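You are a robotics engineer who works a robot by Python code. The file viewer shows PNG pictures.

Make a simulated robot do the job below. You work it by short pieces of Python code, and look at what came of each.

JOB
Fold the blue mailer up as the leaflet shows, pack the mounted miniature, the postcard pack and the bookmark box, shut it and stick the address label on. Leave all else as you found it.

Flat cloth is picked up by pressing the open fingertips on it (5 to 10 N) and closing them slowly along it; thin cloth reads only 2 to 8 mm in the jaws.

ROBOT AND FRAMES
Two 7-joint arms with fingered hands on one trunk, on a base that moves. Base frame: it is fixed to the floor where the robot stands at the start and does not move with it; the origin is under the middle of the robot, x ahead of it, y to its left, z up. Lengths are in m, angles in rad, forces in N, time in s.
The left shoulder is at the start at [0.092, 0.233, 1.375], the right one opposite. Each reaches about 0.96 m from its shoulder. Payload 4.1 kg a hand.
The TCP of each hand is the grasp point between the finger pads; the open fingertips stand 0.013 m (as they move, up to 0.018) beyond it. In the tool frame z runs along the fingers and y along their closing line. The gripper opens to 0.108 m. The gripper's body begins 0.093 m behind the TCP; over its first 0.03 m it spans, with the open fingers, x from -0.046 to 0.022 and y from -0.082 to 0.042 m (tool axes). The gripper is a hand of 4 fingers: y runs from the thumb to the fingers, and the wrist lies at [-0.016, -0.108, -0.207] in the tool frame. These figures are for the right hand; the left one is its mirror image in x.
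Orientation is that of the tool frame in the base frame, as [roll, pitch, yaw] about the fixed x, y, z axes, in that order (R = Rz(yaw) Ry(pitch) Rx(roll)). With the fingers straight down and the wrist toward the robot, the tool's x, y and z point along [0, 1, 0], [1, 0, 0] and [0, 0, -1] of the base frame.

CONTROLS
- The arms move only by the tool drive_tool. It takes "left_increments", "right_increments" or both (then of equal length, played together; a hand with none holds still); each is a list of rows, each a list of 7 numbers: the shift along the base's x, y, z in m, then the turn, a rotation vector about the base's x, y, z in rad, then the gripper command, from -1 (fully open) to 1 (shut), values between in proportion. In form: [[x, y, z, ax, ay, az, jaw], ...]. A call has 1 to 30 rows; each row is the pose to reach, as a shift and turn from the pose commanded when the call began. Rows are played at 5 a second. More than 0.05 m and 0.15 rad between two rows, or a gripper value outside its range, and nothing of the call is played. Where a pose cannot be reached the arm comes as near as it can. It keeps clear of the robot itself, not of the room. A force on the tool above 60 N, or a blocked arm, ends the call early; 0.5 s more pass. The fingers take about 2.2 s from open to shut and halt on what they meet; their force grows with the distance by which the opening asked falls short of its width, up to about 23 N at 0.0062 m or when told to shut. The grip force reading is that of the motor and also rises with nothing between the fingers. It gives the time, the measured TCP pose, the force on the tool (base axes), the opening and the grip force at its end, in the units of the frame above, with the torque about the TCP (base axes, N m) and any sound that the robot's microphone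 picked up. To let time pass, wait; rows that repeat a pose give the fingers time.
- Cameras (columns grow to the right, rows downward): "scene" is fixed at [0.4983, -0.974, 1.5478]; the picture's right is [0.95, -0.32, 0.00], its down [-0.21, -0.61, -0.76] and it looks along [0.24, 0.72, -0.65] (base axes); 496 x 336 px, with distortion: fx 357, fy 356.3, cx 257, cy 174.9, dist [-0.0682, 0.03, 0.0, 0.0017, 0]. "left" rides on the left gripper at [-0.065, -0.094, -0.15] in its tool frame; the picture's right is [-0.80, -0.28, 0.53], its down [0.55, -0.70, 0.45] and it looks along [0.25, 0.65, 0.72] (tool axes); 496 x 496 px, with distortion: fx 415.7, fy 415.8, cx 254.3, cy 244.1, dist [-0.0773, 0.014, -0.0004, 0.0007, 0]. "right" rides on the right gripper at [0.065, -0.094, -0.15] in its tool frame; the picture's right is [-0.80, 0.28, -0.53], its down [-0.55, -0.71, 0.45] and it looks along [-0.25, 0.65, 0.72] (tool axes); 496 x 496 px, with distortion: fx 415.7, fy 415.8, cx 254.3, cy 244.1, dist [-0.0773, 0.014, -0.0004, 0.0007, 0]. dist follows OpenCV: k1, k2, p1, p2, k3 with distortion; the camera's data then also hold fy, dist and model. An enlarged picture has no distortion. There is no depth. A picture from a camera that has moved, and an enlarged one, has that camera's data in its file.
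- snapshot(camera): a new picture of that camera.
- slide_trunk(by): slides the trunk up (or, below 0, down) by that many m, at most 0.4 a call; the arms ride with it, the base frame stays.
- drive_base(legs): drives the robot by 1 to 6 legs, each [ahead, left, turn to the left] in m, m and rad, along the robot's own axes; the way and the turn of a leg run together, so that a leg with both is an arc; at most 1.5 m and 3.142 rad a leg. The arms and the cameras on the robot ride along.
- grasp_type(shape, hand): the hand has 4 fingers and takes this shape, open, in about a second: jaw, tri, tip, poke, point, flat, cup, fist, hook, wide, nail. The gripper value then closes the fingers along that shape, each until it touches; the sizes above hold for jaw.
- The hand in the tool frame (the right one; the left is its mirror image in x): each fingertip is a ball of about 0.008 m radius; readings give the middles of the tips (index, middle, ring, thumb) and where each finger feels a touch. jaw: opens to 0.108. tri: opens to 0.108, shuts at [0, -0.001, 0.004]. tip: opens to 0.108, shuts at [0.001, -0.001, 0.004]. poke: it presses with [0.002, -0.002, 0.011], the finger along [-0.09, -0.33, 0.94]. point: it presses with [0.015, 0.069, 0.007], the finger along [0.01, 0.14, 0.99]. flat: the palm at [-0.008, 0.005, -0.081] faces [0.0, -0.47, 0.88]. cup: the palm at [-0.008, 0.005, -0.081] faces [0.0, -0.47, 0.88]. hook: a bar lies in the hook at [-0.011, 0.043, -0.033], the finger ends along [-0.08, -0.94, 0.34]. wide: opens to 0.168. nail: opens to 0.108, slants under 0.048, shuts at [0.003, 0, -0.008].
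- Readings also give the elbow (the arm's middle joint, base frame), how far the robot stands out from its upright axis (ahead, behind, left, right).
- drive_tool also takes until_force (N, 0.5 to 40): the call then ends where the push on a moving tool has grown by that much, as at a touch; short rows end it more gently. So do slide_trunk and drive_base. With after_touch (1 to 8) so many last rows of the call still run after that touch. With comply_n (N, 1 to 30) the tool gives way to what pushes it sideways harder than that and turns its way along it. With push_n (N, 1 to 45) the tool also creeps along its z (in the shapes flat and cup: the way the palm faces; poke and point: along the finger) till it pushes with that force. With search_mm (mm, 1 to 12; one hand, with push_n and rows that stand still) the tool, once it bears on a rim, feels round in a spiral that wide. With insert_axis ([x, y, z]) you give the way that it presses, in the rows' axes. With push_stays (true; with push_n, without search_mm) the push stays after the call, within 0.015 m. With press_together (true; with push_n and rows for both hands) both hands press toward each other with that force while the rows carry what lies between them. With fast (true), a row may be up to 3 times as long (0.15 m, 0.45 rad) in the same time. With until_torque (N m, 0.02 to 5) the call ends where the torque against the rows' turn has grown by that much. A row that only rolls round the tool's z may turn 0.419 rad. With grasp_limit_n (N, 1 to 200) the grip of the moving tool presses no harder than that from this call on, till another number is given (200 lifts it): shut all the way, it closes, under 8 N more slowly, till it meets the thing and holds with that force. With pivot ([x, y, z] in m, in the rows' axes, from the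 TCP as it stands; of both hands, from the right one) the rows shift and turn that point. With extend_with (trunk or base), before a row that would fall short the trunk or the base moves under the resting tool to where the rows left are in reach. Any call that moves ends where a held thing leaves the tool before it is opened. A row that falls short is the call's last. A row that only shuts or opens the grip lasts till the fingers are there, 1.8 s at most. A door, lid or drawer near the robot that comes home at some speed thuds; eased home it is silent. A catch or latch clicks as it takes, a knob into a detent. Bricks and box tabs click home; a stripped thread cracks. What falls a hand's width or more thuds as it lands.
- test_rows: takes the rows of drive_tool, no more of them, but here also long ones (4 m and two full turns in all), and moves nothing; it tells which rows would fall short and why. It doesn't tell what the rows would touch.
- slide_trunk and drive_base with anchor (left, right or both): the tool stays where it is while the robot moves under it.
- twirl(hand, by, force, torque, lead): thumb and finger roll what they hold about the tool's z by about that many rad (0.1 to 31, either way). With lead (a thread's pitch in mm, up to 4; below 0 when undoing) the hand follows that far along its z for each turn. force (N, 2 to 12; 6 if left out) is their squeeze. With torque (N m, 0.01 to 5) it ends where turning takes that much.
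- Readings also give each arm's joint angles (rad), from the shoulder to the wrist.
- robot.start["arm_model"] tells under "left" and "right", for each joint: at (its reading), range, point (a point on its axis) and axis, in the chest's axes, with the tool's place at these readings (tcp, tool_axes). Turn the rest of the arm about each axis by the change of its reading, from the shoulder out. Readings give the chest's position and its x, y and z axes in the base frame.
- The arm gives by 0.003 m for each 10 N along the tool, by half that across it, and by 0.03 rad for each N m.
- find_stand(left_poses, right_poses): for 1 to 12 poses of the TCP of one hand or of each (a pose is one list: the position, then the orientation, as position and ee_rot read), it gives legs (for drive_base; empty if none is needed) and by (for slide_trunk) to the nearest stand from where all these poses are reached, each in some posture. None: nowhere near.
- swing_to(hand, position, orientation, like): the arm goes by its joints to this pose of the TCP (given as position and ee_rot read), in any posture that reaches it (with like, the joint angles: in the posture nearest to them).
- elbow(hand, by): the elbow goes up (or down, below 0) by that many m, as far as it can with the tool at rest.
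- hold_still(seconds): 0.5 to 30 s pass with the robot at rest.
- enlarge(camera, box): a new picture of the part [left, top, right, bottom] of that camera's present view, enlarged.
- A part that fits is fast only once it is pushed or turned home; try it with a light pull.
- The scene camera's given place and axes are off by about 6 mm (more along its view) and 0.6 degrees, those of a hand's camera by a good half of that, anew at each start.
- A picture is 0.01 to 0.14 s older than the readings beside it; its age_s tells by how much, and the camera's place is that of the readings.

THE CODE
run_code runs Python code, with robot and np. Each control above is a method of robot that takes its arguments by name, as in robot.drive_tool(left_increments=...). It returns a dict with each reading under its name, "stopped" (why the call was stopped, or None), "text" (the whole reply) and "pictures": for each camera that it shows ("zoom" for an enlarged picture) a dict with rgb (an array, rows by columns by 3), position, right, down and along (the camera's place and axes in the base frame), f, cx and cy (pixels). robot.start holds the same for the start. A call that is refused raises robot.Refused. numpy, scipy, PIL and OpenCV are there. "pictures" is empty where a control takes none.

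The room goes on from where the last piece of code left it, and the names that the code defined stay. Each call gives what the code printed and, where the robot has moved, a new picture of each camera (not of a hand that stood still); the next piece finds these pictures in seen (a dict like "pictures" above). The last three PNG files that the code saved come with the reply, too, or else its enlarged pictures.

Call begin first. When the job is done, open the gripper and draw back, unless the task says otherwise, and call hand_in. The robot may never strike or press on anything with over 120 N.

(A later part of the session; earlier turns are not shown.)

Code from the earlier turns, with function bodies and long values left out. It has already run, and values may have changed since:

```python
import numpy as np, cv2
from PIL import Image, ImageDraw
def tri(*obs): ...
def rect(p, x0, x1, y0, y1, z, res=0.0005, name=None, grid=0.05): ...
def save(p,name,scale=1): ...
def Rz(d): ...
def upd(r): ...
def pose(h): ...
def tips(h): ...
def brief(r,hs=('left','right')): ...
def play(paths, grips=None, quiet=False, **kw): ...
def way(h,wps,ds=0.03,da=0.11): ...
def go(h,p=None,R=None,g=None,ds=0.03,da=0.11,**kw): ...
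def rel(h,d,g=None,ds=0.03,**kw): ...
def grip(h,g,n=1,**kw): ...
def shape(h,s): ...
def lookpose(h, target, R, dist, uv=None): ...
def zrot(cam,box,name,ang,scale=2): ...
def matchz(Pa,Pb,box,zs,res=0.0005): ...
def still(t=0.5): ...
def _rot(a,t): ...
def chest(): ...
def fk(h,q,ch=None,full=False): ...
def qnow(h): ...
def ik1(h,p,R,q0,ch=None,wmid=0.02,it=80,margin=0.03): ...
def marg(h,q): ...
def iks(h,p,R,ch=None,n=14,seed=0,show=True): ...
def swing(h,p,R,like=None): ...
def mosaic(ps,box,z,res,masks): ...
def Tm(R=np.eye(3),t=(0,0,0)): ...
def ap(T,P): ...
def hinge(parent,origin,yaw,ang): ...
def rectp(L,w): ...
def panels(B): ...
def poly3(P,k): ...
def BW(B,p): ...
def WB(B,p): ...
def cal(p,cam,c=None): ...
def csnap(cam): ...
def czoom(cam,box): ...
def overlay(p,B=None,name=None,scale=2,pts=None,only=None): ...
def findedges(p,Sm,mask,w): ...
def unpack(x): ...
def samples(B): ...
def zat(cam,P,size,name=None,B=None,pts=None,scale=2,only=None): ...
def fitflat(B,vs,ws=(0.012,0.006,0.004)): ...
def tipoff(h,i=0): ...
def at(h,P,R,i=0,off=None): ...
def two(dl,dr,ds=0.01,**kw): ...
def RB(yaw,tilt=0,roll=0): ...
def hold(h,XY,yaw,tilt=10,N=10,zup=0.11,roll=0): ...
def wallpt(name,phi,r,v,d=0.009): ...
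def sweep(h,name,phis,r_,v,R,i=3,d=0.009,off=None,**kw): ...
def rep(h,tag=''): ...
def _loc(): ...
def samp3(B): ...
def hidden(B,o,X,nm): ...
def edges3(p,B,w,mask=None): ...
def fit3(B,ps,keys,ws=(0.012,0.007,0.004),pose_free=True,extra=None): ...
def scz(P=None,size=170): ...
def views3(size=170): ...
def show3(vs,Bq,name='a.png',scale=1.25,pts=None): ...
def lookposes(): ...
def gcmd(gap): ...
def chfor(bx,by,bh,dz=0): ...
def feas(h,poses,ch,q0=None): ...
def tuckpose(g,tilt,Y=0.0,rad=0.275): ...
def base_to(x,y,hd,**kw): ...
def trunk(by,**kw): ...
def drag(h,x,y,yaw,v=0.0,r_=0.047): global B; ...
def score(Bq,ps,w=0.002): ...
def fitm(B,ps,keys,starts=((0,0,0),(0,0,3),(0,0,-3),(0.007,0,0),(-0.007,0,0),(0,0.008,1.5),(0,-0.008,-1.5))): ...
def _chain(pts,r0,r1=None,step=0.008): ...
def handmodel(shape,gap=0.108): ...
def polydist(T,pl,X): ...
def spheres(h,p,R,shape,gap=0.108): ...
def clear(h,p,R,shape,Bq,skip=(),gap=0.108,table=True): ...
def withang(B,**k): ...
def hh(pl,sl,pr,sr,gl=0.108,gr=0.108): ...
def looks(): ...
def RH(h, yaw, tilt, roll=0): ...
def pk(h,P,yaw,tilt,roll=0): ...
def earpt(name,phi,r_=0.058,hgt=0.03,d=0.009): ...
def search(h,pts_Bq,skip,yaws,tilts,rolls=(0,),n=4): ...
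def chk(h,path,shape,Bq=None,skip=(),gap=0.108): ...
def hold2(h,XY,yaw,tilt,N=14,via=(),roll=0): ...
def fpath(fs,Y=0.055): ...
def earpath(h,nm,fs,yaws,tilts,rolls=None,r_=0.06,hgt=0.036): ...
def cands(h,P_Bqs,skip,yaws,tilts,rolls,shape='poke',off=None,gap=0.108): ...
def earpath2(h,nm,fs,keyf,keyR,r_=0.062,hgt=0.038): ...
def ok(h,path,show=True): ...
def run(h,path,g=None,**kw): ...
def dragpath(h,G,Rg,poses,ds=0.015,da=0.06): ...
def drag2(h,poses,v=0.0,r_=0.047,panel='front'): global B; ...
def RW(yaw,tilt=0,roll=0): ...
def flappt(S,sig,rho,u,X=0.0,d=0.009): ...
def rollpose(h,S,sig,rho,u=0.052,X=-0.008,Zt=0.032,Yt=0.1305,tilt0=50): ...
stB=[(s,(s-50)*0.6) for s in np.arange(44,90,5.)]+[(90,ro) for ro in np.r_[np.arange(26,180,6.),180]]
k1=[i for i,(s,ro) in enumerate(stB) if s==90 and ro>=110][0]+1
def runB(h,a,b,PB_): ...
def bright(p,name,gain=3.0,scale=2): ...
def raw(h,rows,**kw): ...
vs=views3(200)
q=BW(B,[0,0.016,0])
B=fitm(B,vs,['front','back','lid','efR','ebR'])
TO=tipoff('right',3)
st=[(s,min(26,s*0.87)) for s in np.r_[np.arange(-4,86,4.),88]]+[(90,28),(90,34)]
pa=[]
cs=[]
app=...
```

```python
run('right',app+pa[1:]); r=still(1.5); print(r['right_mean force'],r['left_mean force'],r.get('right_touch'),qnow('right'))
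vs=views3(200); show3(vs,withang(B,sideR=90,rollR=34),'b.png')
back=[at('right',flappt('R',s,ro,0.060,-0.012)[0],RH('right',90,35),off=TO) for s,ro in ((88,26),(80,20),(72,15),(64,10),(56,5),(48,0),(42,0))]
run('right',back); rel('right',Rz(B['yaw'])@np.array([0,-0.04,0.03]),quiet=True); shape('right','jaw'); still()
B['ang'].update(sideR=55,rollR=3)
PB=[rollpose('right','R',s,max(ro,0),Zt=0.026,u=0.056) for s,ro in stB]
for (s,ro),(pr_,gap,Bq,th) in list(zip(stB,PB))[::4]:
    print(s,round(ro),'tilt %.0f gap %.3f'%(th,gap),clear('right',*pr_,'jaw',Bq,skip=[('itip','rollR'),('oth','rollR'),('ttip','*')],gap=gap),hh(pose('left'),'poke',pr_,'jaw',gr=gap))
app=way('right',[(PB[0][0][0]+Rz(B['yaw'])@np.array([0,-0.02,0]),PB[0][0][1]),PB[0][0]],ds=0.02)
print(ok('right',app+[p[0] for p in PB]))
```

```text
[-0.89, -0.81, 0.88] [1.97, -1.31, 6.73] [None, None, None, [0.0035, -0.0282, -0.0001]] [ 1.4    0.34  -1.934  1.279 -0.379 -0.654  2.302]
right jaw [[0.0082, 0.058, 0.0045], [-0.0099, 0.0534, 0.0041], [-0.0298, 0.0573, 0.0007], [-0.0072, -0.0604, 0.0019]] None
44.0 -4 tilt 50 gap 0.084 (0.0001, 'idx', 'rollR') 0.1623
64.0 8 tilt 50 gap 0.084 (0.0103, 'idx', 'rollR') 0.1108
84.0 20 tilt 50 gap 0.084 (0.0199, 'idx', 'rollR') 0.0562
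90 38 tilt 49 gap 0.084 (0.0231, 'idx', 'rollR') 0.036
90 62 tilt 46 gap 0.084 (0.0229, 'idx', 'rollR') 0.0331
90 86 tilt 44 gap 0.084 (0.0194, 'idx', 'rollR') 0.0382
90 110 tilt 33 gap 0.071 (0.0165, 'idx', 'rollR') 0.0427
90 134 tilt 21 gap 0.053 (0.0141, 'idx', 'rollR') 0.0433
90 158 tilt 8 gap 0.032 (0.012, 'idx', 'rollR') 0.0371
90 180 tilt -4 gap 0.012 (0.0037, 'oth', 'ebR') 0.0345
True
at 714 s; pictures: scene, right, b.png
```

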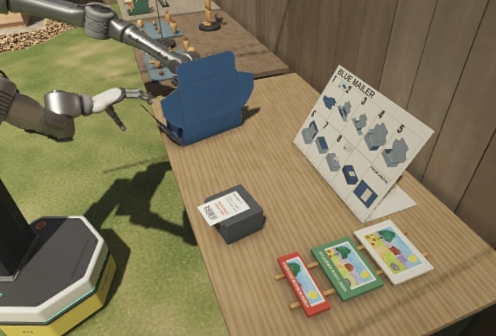

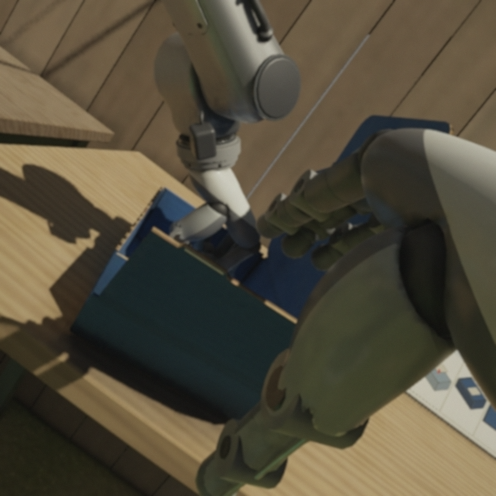

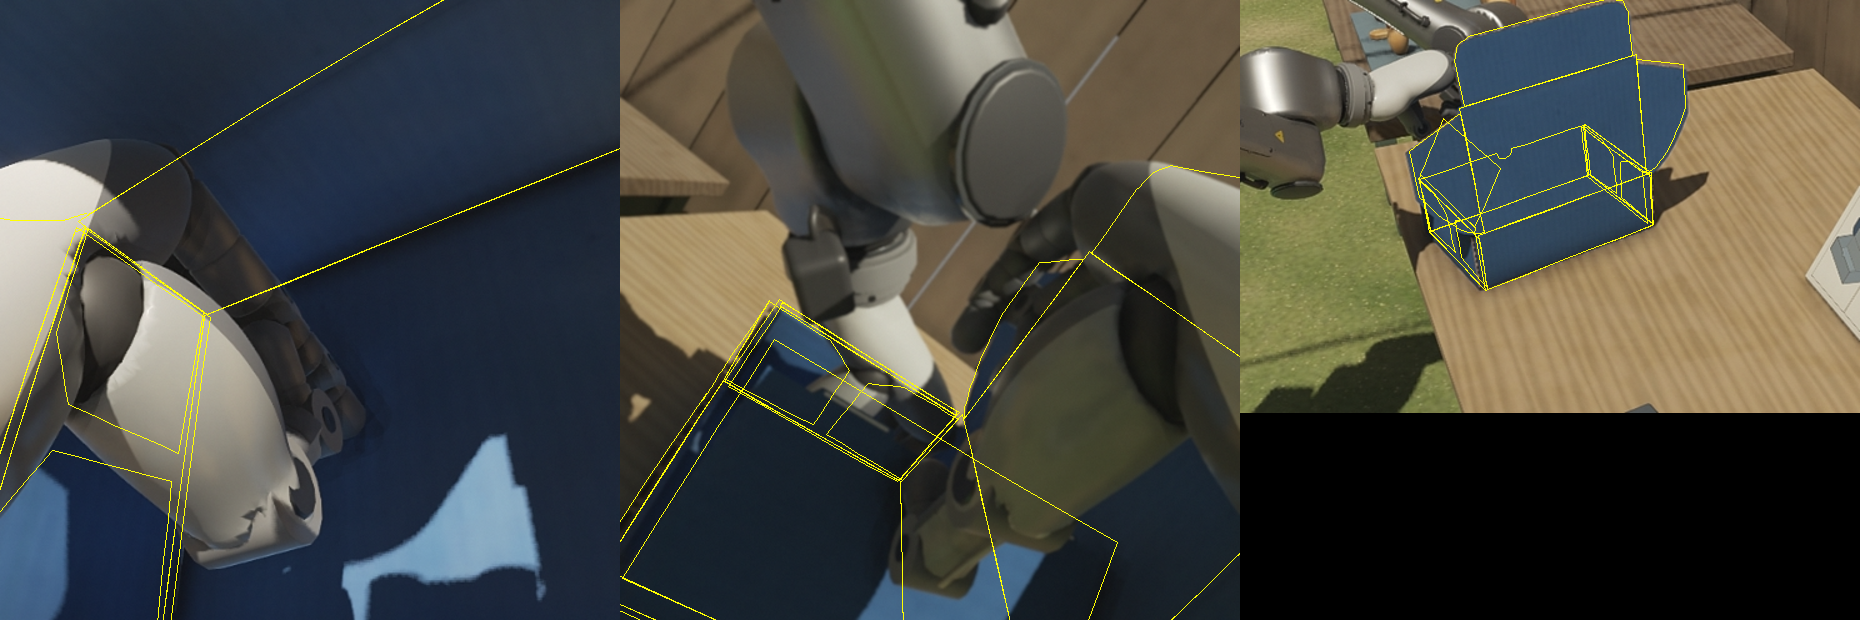

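```python
rel('left',[0,0,-0.0015],quiet=True)
play({'right':app},{'right':gcmd(PB[0][1])},quiet=True,grasp_limit_n=200)
runB('right',0,k1,PB); r=rep('right',stB[k1-1]); print(r['left_mean force'],r['right_finger_gap'],WB(B,tips('right')))
vs=views3(200); show3(vs,PB[k1-1][2])
```

```text
(90, np.float64(110.0)) right F [ 0.2555 -1.5216  0.94  ] touch [[0.0091, 0.0361, 0.0088], None, None, [-0.0039, -0.0347, 0.0069]]
[1.42, 0.28, 9.14] 0.067 [[-0.0176 -0.0606  0.0713]
 [ 0.0013 -0.0599  0.0721]
 [ 0.0181 -0.0655  0.0726]
 [-0.0042 -0.1289  0.0266]]
at 723 s; pictures: scene, right, a.png
```

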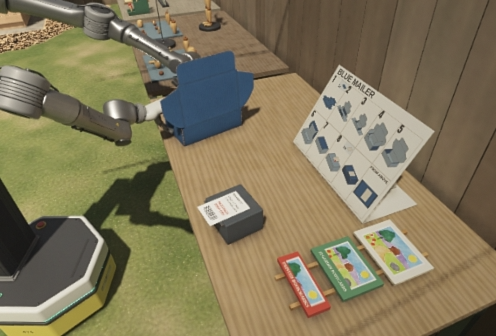

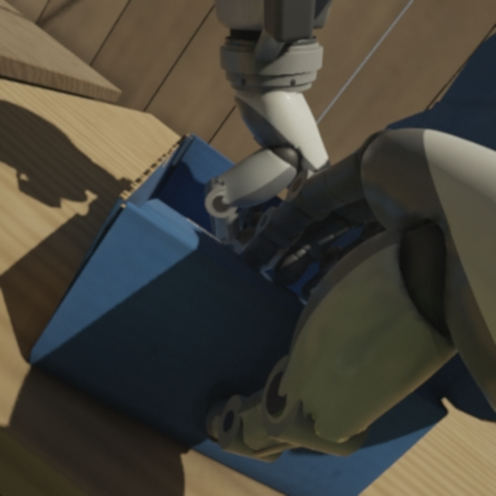

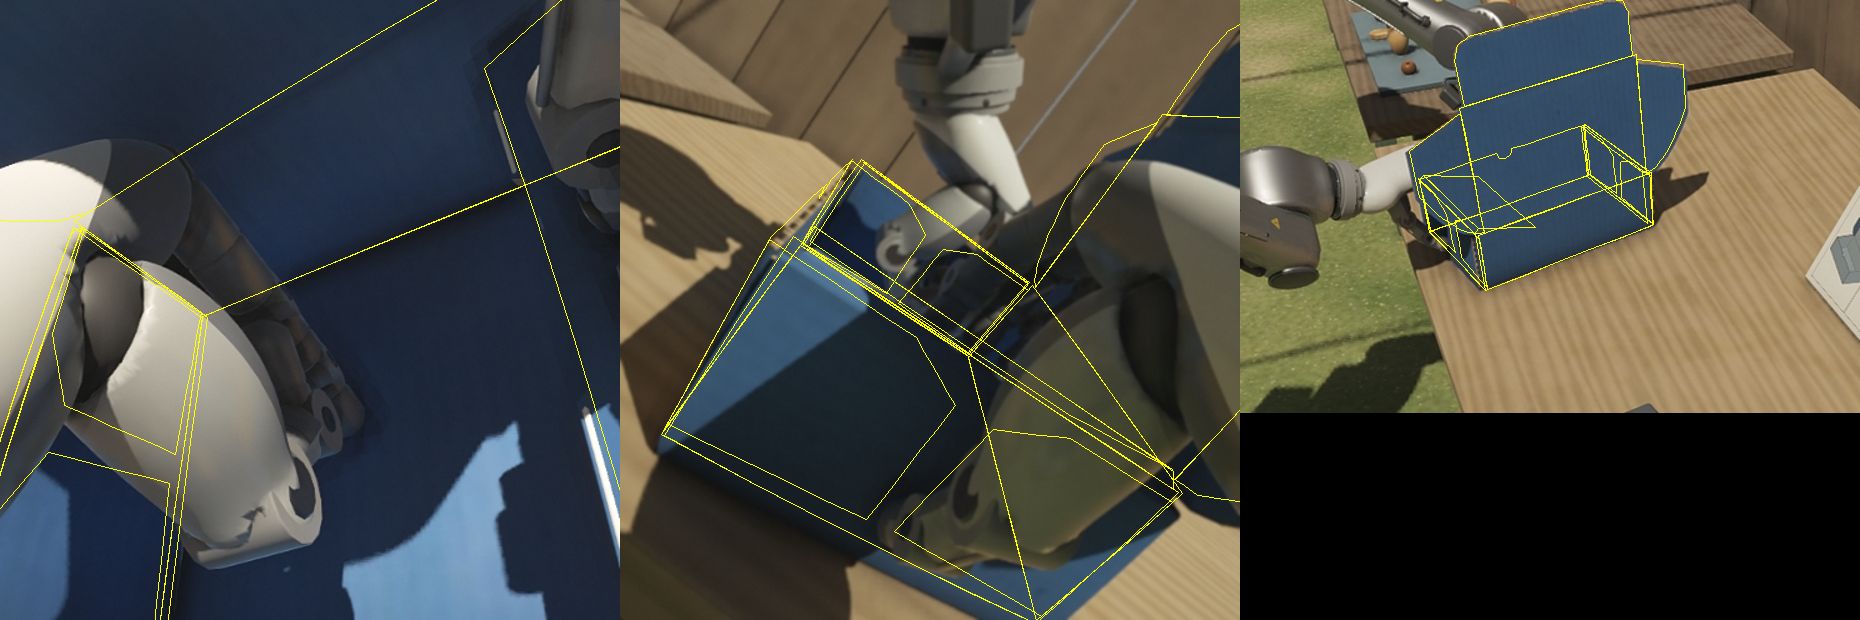

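```python
ros=np.arange(116,165,6.)
PB2=[rollpose('right','R',90,ro,Zt=np.interp(ro,[110,164],[0.026,0.018]),u=np.interp(ro,[110,164],[0.056,0.063])) for ro in ros]
print([(round(p[3]),round(p[1],3)) for p in PB2])
r=play({'right':[p[0] for p in PB2]},{'right':[gcmd(p[1]) for p in PB2]})
r=still(0.8); brief(r,('right',)); print(WB(B,tips('right')))
```

```text
[(30, np.float64(0.068)), (27, np.float64(0.064)), (24, np.float64(0.06)), (21, np.float64(0.056)), (18, np.float64(0.051)), (15, np.float64(0.046)), (12, np.float64(0.04)), (9, np.float64(0.035)), (6, np.float64(0.029))]
t=725.6 stop=None
  r p=[0.5458 0.1727 0.8441] e=[173.4  -0.2 107.3] F=[-2.7  0.3 -0.4] gap=0.0296 gf=11.7
  | left_touch: [[-0.0079, -0.0068, 0.0073], -, -, -]
  | right_touch: [[0.0092, 0.0149, 0.0048], [-0.0106, 0.0146, 0.0051], -, [-0.0007, -0.0136, 0.0033]]
t=726.4 stop=None
  r p=[0.5472 0.1723 0.847 ] e=[173.2   0.1 107.2] F=[-0.1  1.8  0.4] gap=0.0282 gf=1.0
  | left_mean force: [0.65, -0.17, 10.2]
  | left_touch: [[-0.0069, -0.0068, 0.0085], -, -, -]
  | right_mean force: [-1.51, 0.84, 0.03]
  | right_touch: [[0.0098, 0.0158, 0.0058], [-0.0104, 0.0154, 0.0053], -, [-0.0013, -0.0135, 0.0038]]
[[-0.0157 -0.0871  0.0251]
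 [ 0.0034 -0.0867  0.0237]
 [ 0.0212 -0.0811  0.029 ]
 [-0.0053 -0.1306  0.0201]]
at 726 s; pictures: scene, right
```

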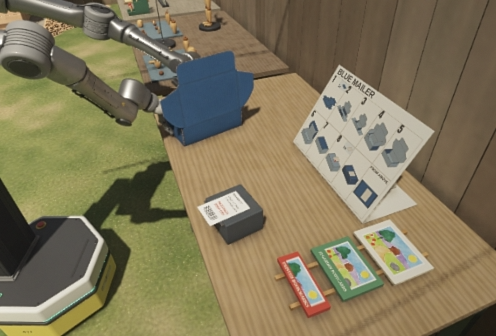

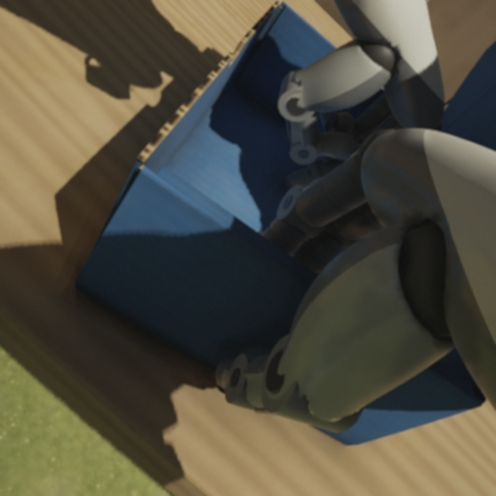

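```python
pa=way('left',[pk('left',BW(B,[0.0,0.05,0.06]),-18,3),pk('left',BW(B,[-0.02,0.05,0.14]),-18,3),pk('left',BW(B,[-0.13,0.03,0.17]),-18,3)])
print(min(hh(p,'poke',pose('right'),'jaw',gr=0.03) for p in pa)); run('left',pa)
R=RH('right',90,0); c=BW(B,[-0.006,-0.109,0.0185])
r=go('right',c,R,g=gcmd(0.031),ds=0.003,da=0.04)
print(WB(B,tips('right')))
r=raw('right',[[0,0,0,0,0,0,1.0]]*4); r=raw('right',[[0,0,0,0,0,0,1.0]]*6); print(WB(B,tips('right')))
```

```text
0.061
t=731.4 stop=None
  r p=[0.5482 0.1733 0.8393] e=[-179.5    0.2  107. ] F=[-0.6 -0.2 -0.2] gap=0.0290 gf=0.1
  | right_touch: [[0.0082, 0.0159, 0.0059], [-0.0099, 0.0158, 0.0062], -, [-0.0025, -0.0168, 0.0044]]
[[-0.0144 -0.0859  0.0139]
 [ 0.0029 -0.0853  0.0134]
 [ 0.0217 -0.0838  0.0184]
 [-0.0039 -0.1321  0.0147]]
right stop  [0.5469 0.1746 0.8395] gap 0.0177 gf 23.1 F [-0.23, -0.1, -0.1] []
right stop  [0.5469 0.1746 0.8394] gap 0.0105 gf 23.4 F [0.12, -0.12, 0.21] []
[[-0.0169 -0.0963  0.0138]
 [ 0.0017 -0.0963  0.0151]
 [ 0.0196 -0.0972  0.0193]
 [-0.0087 -0.1173  0.0168]]
at 735 s; pictures: scene, right, left
```

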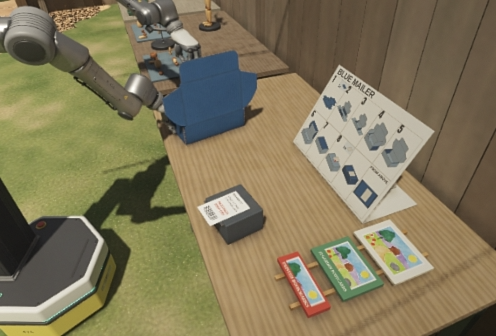

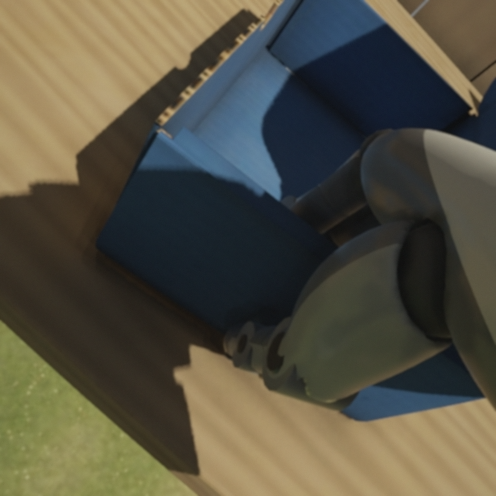

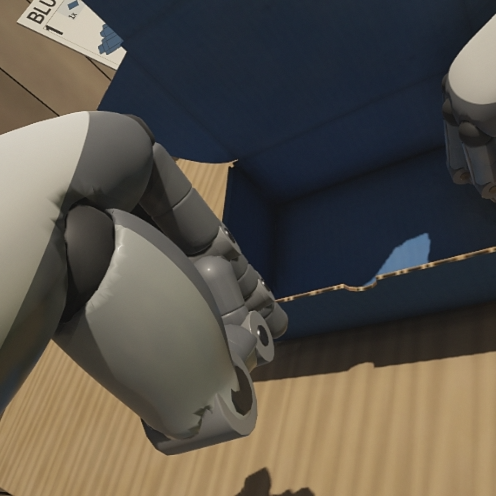

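```python
r=raw('right',[[0,0,0,0,0,0,1.0]]*3)
r=raw('right',[[0,0,0,0,0,0,gcmd(0.035)]]*3); print(r.get('right_touch'))
r=raw('right',[[0,0,0.02*k,0,0,0,gcmd(0.035)] for k in (1,2,3,4,5)])
run('right',way('right',[([0.42,0.15,1.0],RW(17,0))])); still()
B['ang'].update(sideR=90,rollR=180,front=89,back=89,efR=90,ebR=90); q=BW(B,[0,0.012,0]); B.update(x=q[0],y=q[1])
vs=views3(200); B=fitm(B,vs,['front','back','lid','sideR']); show3(vs,B)
```

```text
right stop  [0.5468 0.1746 0.8393] gap 0.0103 gf 23.5 F [-0.11, -0.06, -0.09] []
right stop  [0.5469 0.1747 0.8396] gap 0.0338 gf 0.1 F [-0.18, -0.16, -0.44] ['heard: click, click']
None
right stop  [0.5487 0.1723 0.9402] gap 0.0338 gf 0.1 F [-0.2, -0.1, -1.2] []
fit x=0.6588(0.0004) y=0.1987(0.0005) yaw=-74.9(0.1) front=88.4(0.4) back=91.0(0.7) lid=-0.9(0.9) sideR=86.2(1.7) n [19, 54, 44] med 0.4mm
score 29 44 pose 0.6588 0.1987 -74.9
at 741 s; pictures: scene, right, a.png
```

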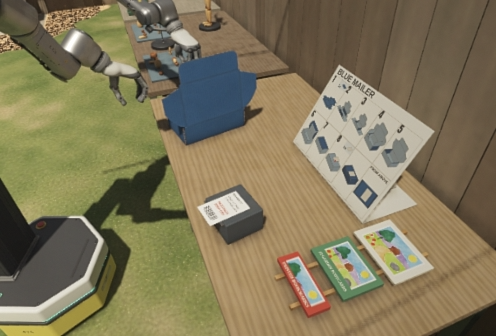

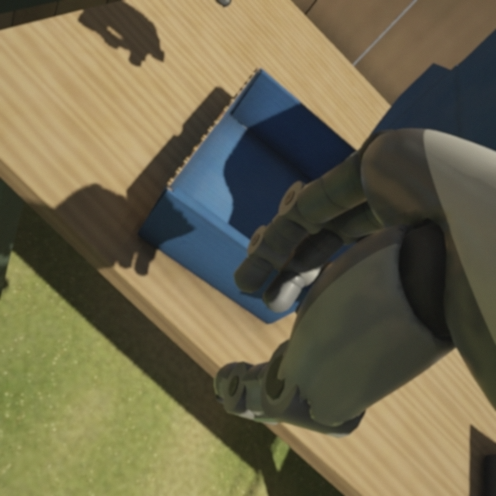

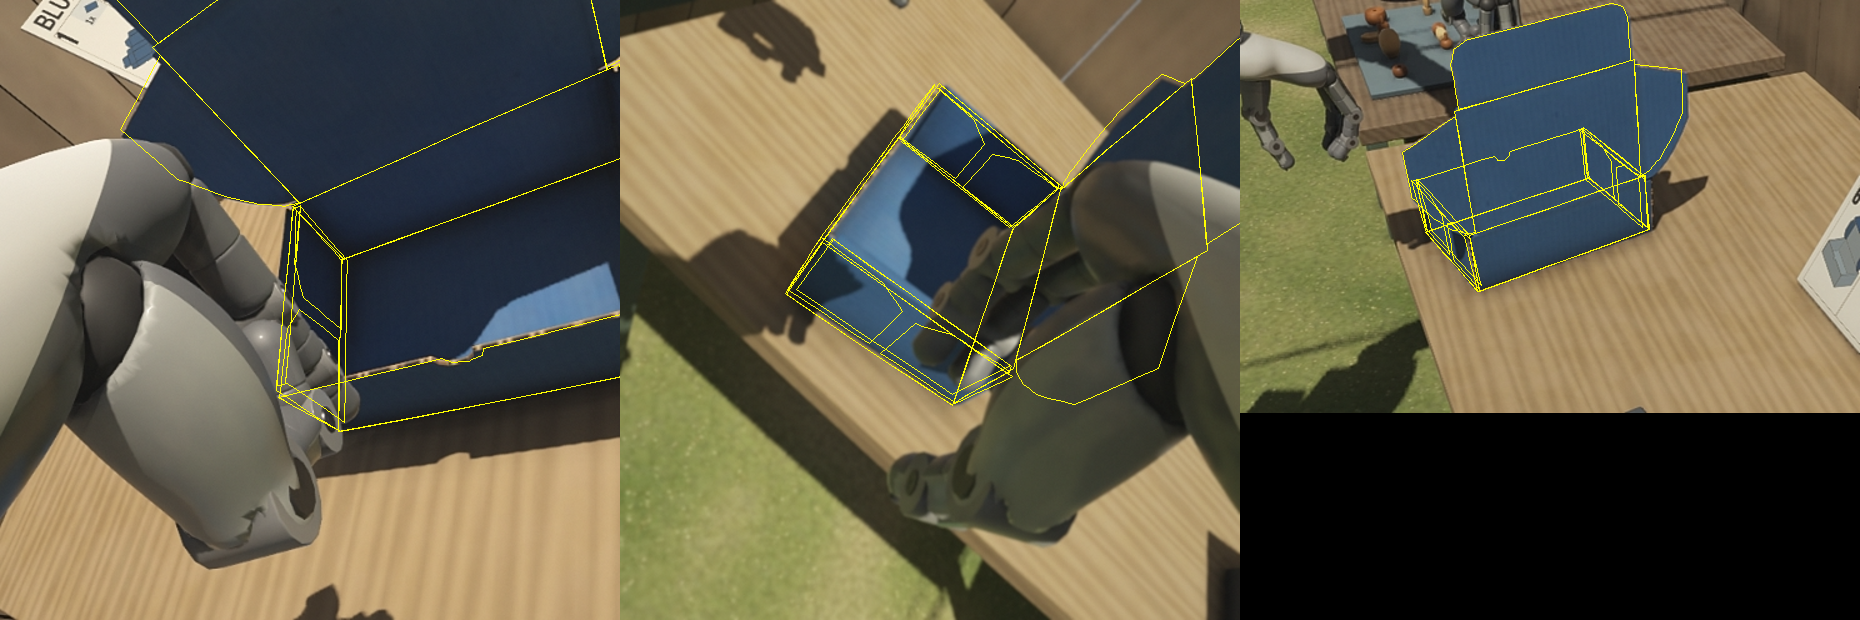

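```python
B['ang'].update(front=89,back=90,lid=1,sideR=90)
run('right',way('right',[([0.33,0.12,1.02],RW(10,0)),([0.28,-0.15,1.02],RW(0,0))]))
shape('left','jaw')
drag2('left',[(0.66,0.15,5)])
run('left',way('left',[(BW(B,[-0.17,0.10,0.20]),RW(-15,-5))])); still()
vs=[csnap('left'),scz(None,200)]; B=fitm(B,vs,['front','back','lid'],starts=((0,0,0),(0,0,-5),(0,0,-10),(0,0,-15),(0,-0.012,-5),(0,-0.012,-10),(0,0.012,-10),(0,0,5))); show3(vs,B)
```

```text
left jaw [[-0.0074, 0.0593, 0.0052], [0.01, 0.0542, 0.0054], [0.0274, 0.0522, 0.0024], [0.0069, -0.0589, 0.0036]] None
clear (0.0665, 'oth', 'front')
gap 0.0007 [[-0.0089, -0.0002, 0.0046], [0.0091, -0.0019, 0.0028], [0.0274, -0.0016, 0.0012], [-0.0005, -0.0041, 0.0018]]
[-0.1, -0.5, 1.8] [ 0.96   0.482 -1.269  1.388  0.405 -1.335  1.642]
fit x=0.6551(0.0002) y=0.1565(0.0002) yaw=7.0(0.1) front=86.8(0.3) back=88.1(0.6) lid=6.1(0.8) n [93, 62] med 0.3mm
score 57 84 pose 0.6551 0.1565 7.0
at 763 s; pictures: scene, right, left, a.png
```

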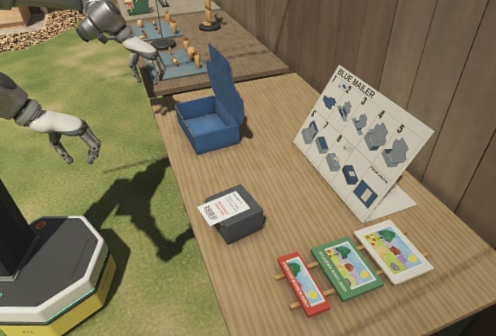

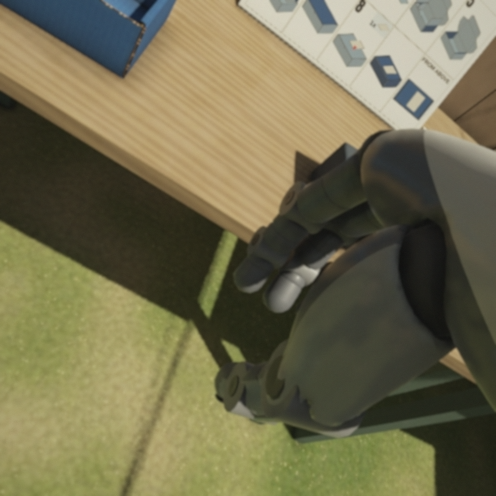

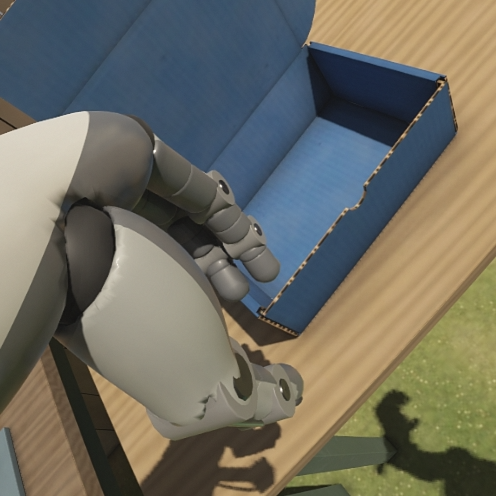

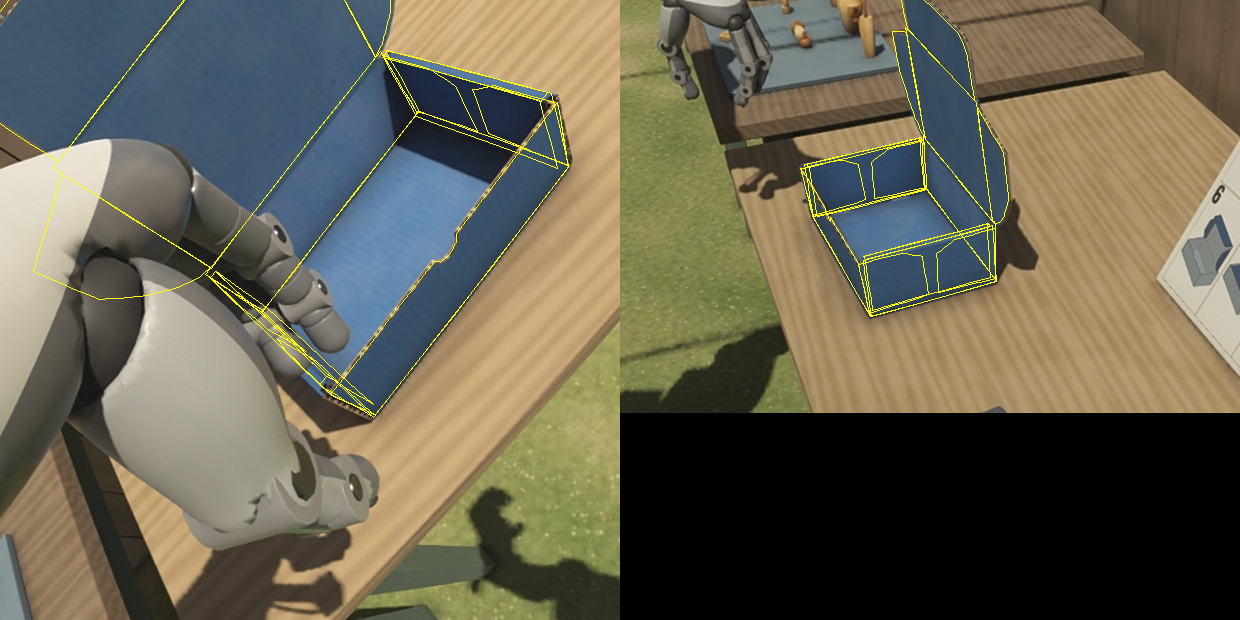

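```python
BOX1=dict(B,ang=dict(B['ang']))
trunk(0.08)
r=upd(robot.drive_base(legs=[[0,0,0.308]])); print(r['robot x, y, heading']); brief(r)
run('left',way('left',[([0.32,0.45,1.10],RW(0,0))])); run('right',way('right',[([0.34,-0.02,1.10],RW(0,0))]))
r=upd(robot.drive_base(legs=[[0.0,-0.72,0],[0.26,0,0]])); print(r['robot x, y, heading'],r['stopped']); brief(r)
```

```text
chest [-0.1551, 0.2605, 1.3865] None
[-0.1609, 0.2654, 0.002]
t=766.2 stop=None
  l p=[0.4597 0.4314 1.1006] e=[-175.1   -0.2   92.9] F=[ 0.2  0.7 -0.9] gap=0.0403 gf=0.1
  r p=[0.3844 0.0046 1.0979] e=[-179.8   -0.3  107.8] F=[-0.2  0.  -0.3] gap=0.0338 gf=0.1
[0.1019, -0.4461, 0.016] None
t=776.9 stop=None
  l p=[ 0.5824 -0.254   1.1002] e=[179.9  -0.3  90.4] F=[-0.1 -0.2 -0.3] gap=0.0403 gf=0.0
  r p=[ 0.6107 -0.7213  1.0979] e=[-180.     0.1   90.7] F=[-0.7  0.1 -0.5] gap=0.0338 gf=0.1
at 777 s; pictures: scene, right, left
```

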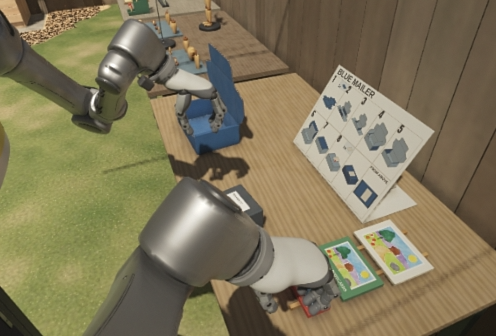

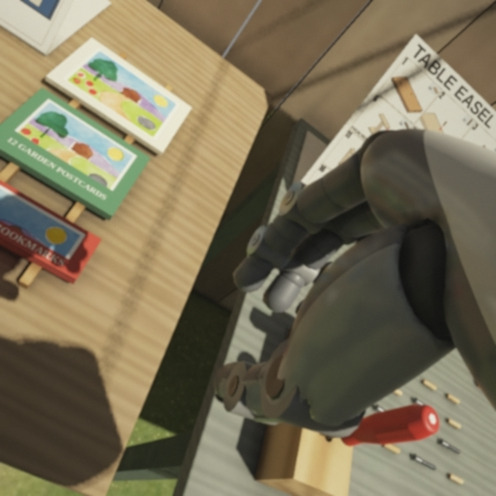

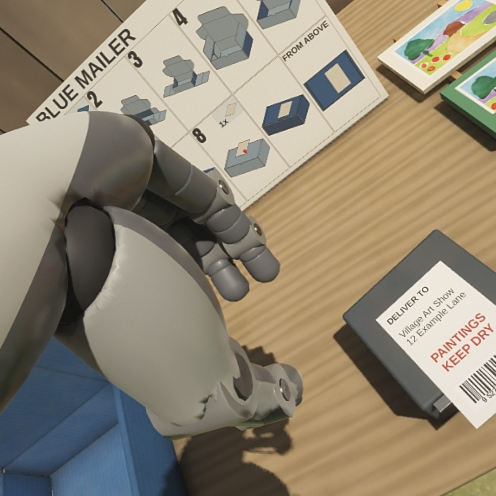

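```python
shape('left','poke')
run('right',way('right',[([0.55,-0.80,1.12],RW(10,0))]))
IV=[]
for tgt,R,dist,uv in (([0.64,-0.28,0.88],RW(-10,-20),0.30,(390,240)),([0.86,-0.55,0.84],RW(-15,-25),0.42,(380,200)),([0.86,-0.55,0.84],RW(-50,0),0.42,(380,200))):
    p=lookpose('left',tgt,R,dist,uv); print(p)
    run('left',way('left',[(p,R)])); still(); IV.append(csnap('left'))
    if len(IV)==1: LZ=zat('left',tgt,250)
Image.fromarray(np.hstack([v['rgb'] for v in IV])).save('a.png'); save(LZ,'b.png',1.6)
```

```text
left poke [[0.004, 0.0409, 0.007], [0.0099, -0.0028, -0.0454], [0.0273, -0.0071, -0.0558], [-0.0083, 0.0289, -0.0133]] None
[ 0.6247 -0.2065  1.0002]
[ 0.8151 -0.4499  1.0742]
[ 0.8212 -0.3713  1.023 ]
at 788 s; pictures: scene, right, left, a.png, b.png
```

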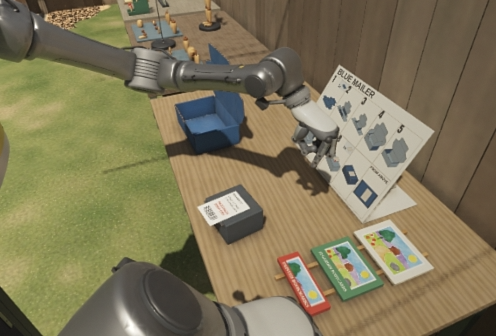

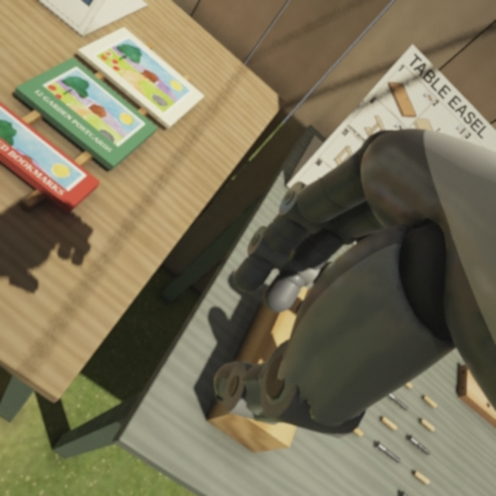

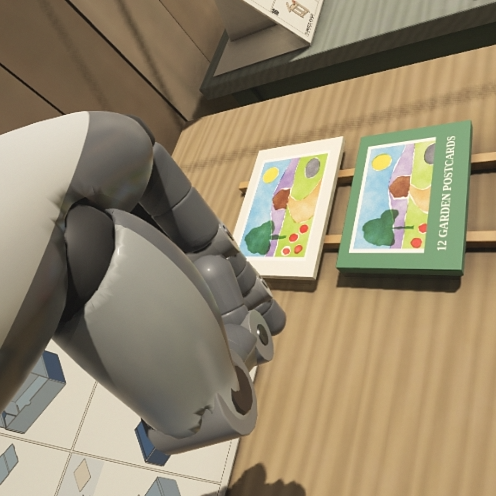

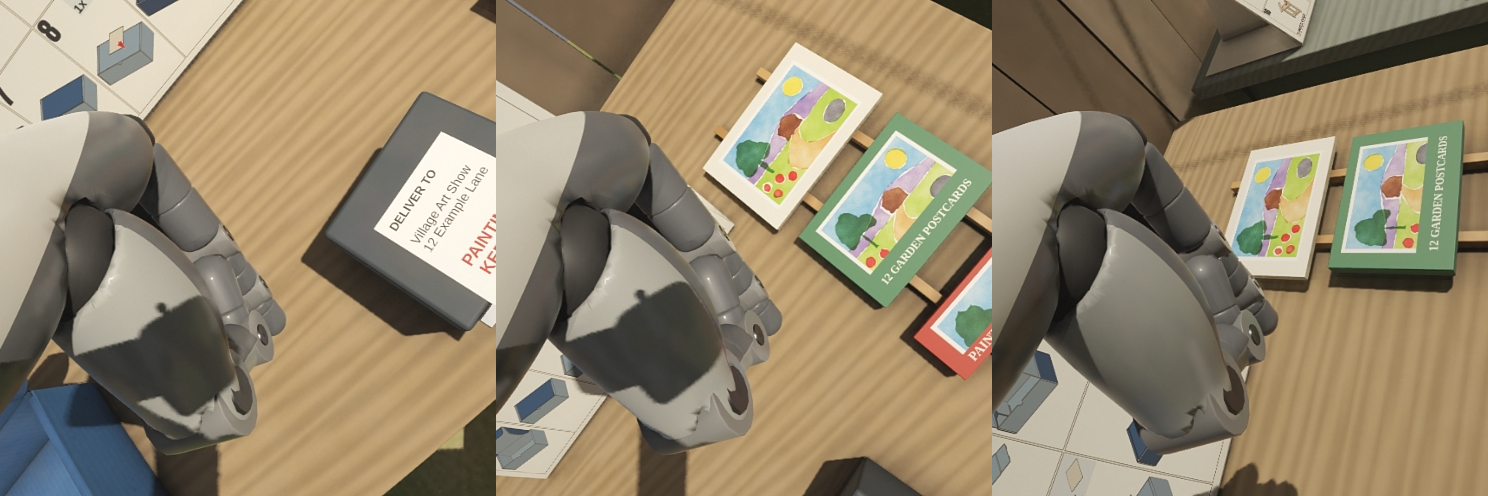

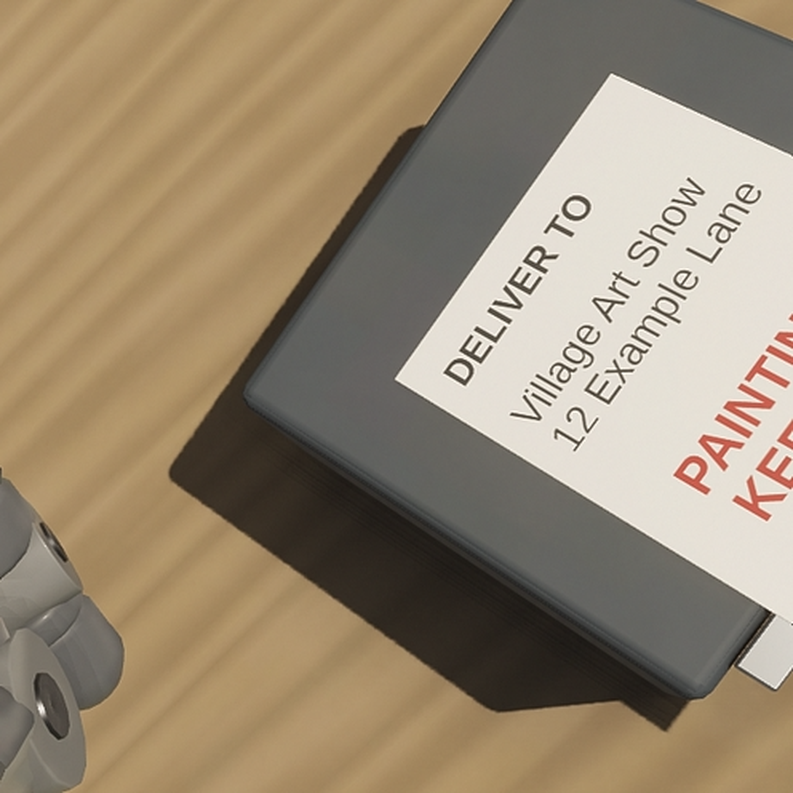

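```python
a,b=IV[1],IV[2]; pr=csnap('right')
for nm,o in (('min FR',((a,301,42),(b,259,150),(pr,204,95))),('min NR',((a,386,92),(b,343,136),(pr,170,125))),('min NL',((a,282,230),(b,318,277),(pr,78,50))),('min FL',((a,208,167),(pr,122,28))),
   ('pc FR',((a,401,112),(b,360,137),(pr,160,127))),('pc NR',((b,471,121),(pr,112,164))),('pc NL',((a,389,305),(b,463,270),(pr,15,90))),('pc FL',((a,301,237),(b,337,268),(pr,70,56)))):
    print(nm,*tri(*o))
z1=zat('left',[0.92,-0.47,0.84],130,'a.png',scale=1.6)
rect(a,0.66,1.10,-0.70,-0.38,0.848,0.0005,'b.png');
```

```text
min FR [ 1.0379 -0.6237  0.8379] [0.0006, 0.0015, 0.001]
min NR [ 0.924  -0.6306  0.8381] [0.0011, 0.0004, 0.001]
min NL [ 0.9108 -0.4607  0.8367] [0.0018, 0.0024, 0.0013]
min FL [ 1.0307 -0.4521  0.8315] [0.0016, 0.0016]
pc FR [ 0.9    -0.6239  0.8415] [0.0015, 0.0004, 0.0014]
pc NR [ 0.7892 -0.6269  0.8436] [0.0003, 0.0003]
pc NL [ 0.7816 -0.478   0.8371] [0.0022, 0.0017, 0.001]
pc FL [ 0.8885 -0.4685  0.8417] [0.0018, 0.0013, 0.0016]
at 788 s; pictures: a.png, b.png
```

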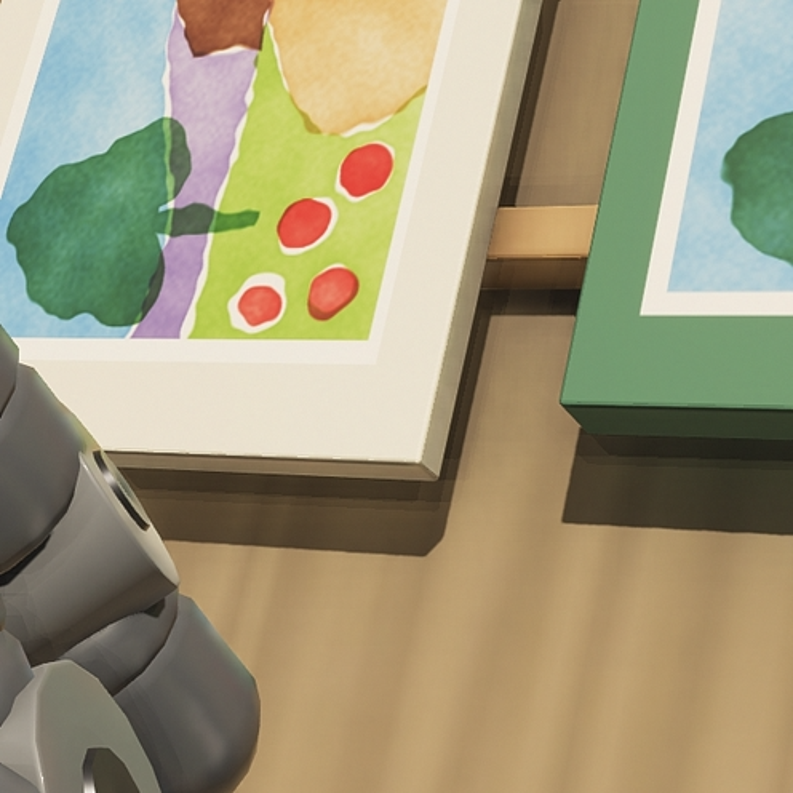

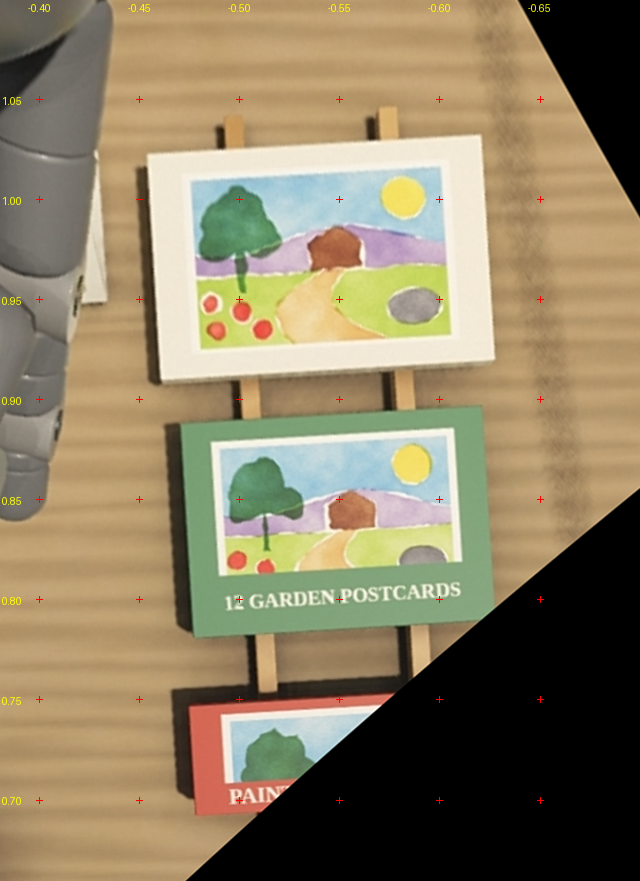

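```python
run('left',way('left',[([0.62,-0.15,1.08],RW(-30,0))]))
shape('right','wide'); r=still(0.8); print(r['right_fingertips'],r['right_finger_gap'])
base_to(0.13,-0.33,0)
run('right',way('right',[([0.76,-0.55,1.0],RW(3,0))]))
def gw(gap): return float(np.clip(1-2*gap/0.168,-1,1))
for g in (0.135,0.115):
    raw('right',[[0,0,0,0,0,0,gw(g)]]*2); r=still(0.6); print(r['right_finger_gap'],r['right_fingertips'])
p,R=pose('right')
z=zat('scene',p+[0,0,0.05],130)
grid=[p+R@np.array([0,y,zz]) for y in (-0.08,-0.07,0,0.07,0.08) for zz in (0.01,0,-0.02,-0.04,-0.06,-0.08)]
overlay(z,None,'a.png',2,pts=grid);
```

```text
right wide [[0.0085, 0.0887, -0.0161], [-0.009, 0.0901, -0.0184], [-0.0273, 0.0905, -0.0211], [-0.0099, -0.0887, -0.0137]] None
[[0.0094, 0.0902, -0.0187], [-0.0087, 0.0922, -0.0191], [-0.0269, 0.0915, -0.0235], [-0.0096, -0.0906, -0.0159]] 0.1676
base [0.1325, -0.3339, -0.003] None
right stop  [ 0.7599 -0.5518  1.    ] gap 0.134 gf 0.1 F [-0.09, 0.1, 0.14] []
0.1339 [[0.0094, 0.0746, -0.0046], [-0.01, 0.076, -0.0045], [-0.0269, 0.0747, -0.0086], [-0.0086, -0.0742, -0.0043]]
right stop  [ 0.7599 -0.5518  1.    ] gap 0.1142 gf 0.0 F [-0.11, 0.07, 0.01] []
0.1144 [[0.0084, 0.0652, 0.0024], [-0.0099, 0.065, 0.0024], [-0.0276, 0.0657, -0.002], [-0.0078, -0.0654, -0.0005]]
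at 802 s; pictures: scene, right, left, a.png
```

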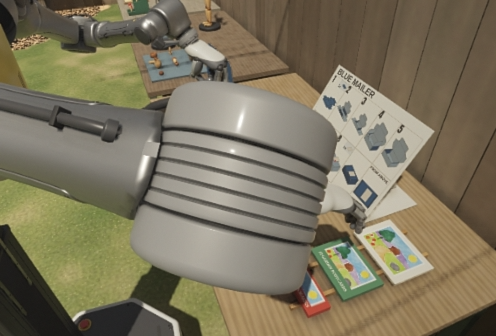

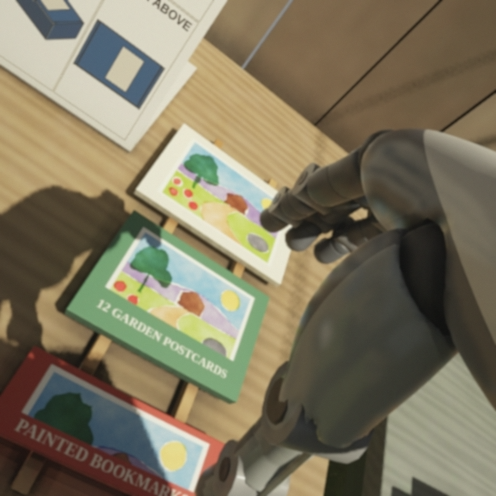

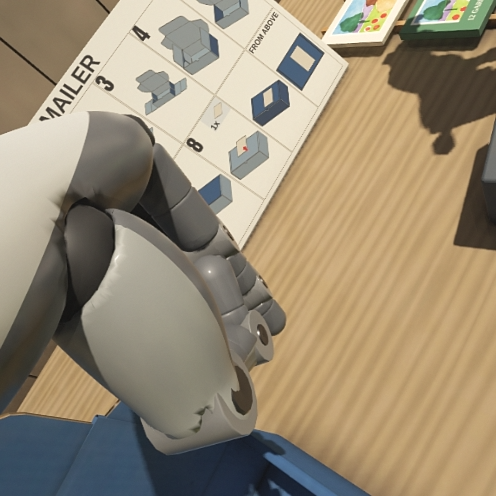

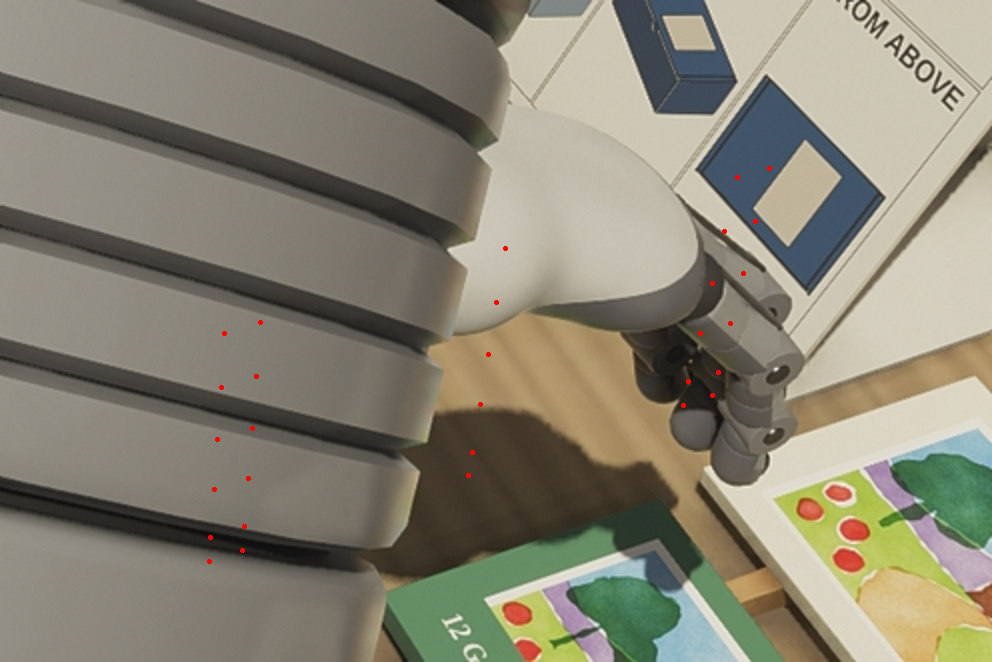

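```python
p,R=pose('right'); tgt=p+[0,0,0.03]
Rl=RW(-72,25); pl_=lookpose('left',tgt,Rl,0.36,(380,170)); print(pl_,hh((pl_,Rl),'poke',(p,R),'wide',gr=0.115))
run('left',way('left',[(pl_,Rl)])); still()
z=zat('left',tgt,240)
grid=[p+R@np.array([0.009,y,zz]) for y in (-0.08,-0.07,0,0.07,0.08) for zz in (0.01,0,-0.02,-0.04,-0.06,-0.08)]
overlay(z,None,'a.png',2,pts=grid);
```

```text
[ 0.7955 -0.3523  1.081 ] 0.1531
at 805 s; pictures: scene, left, a.png
```

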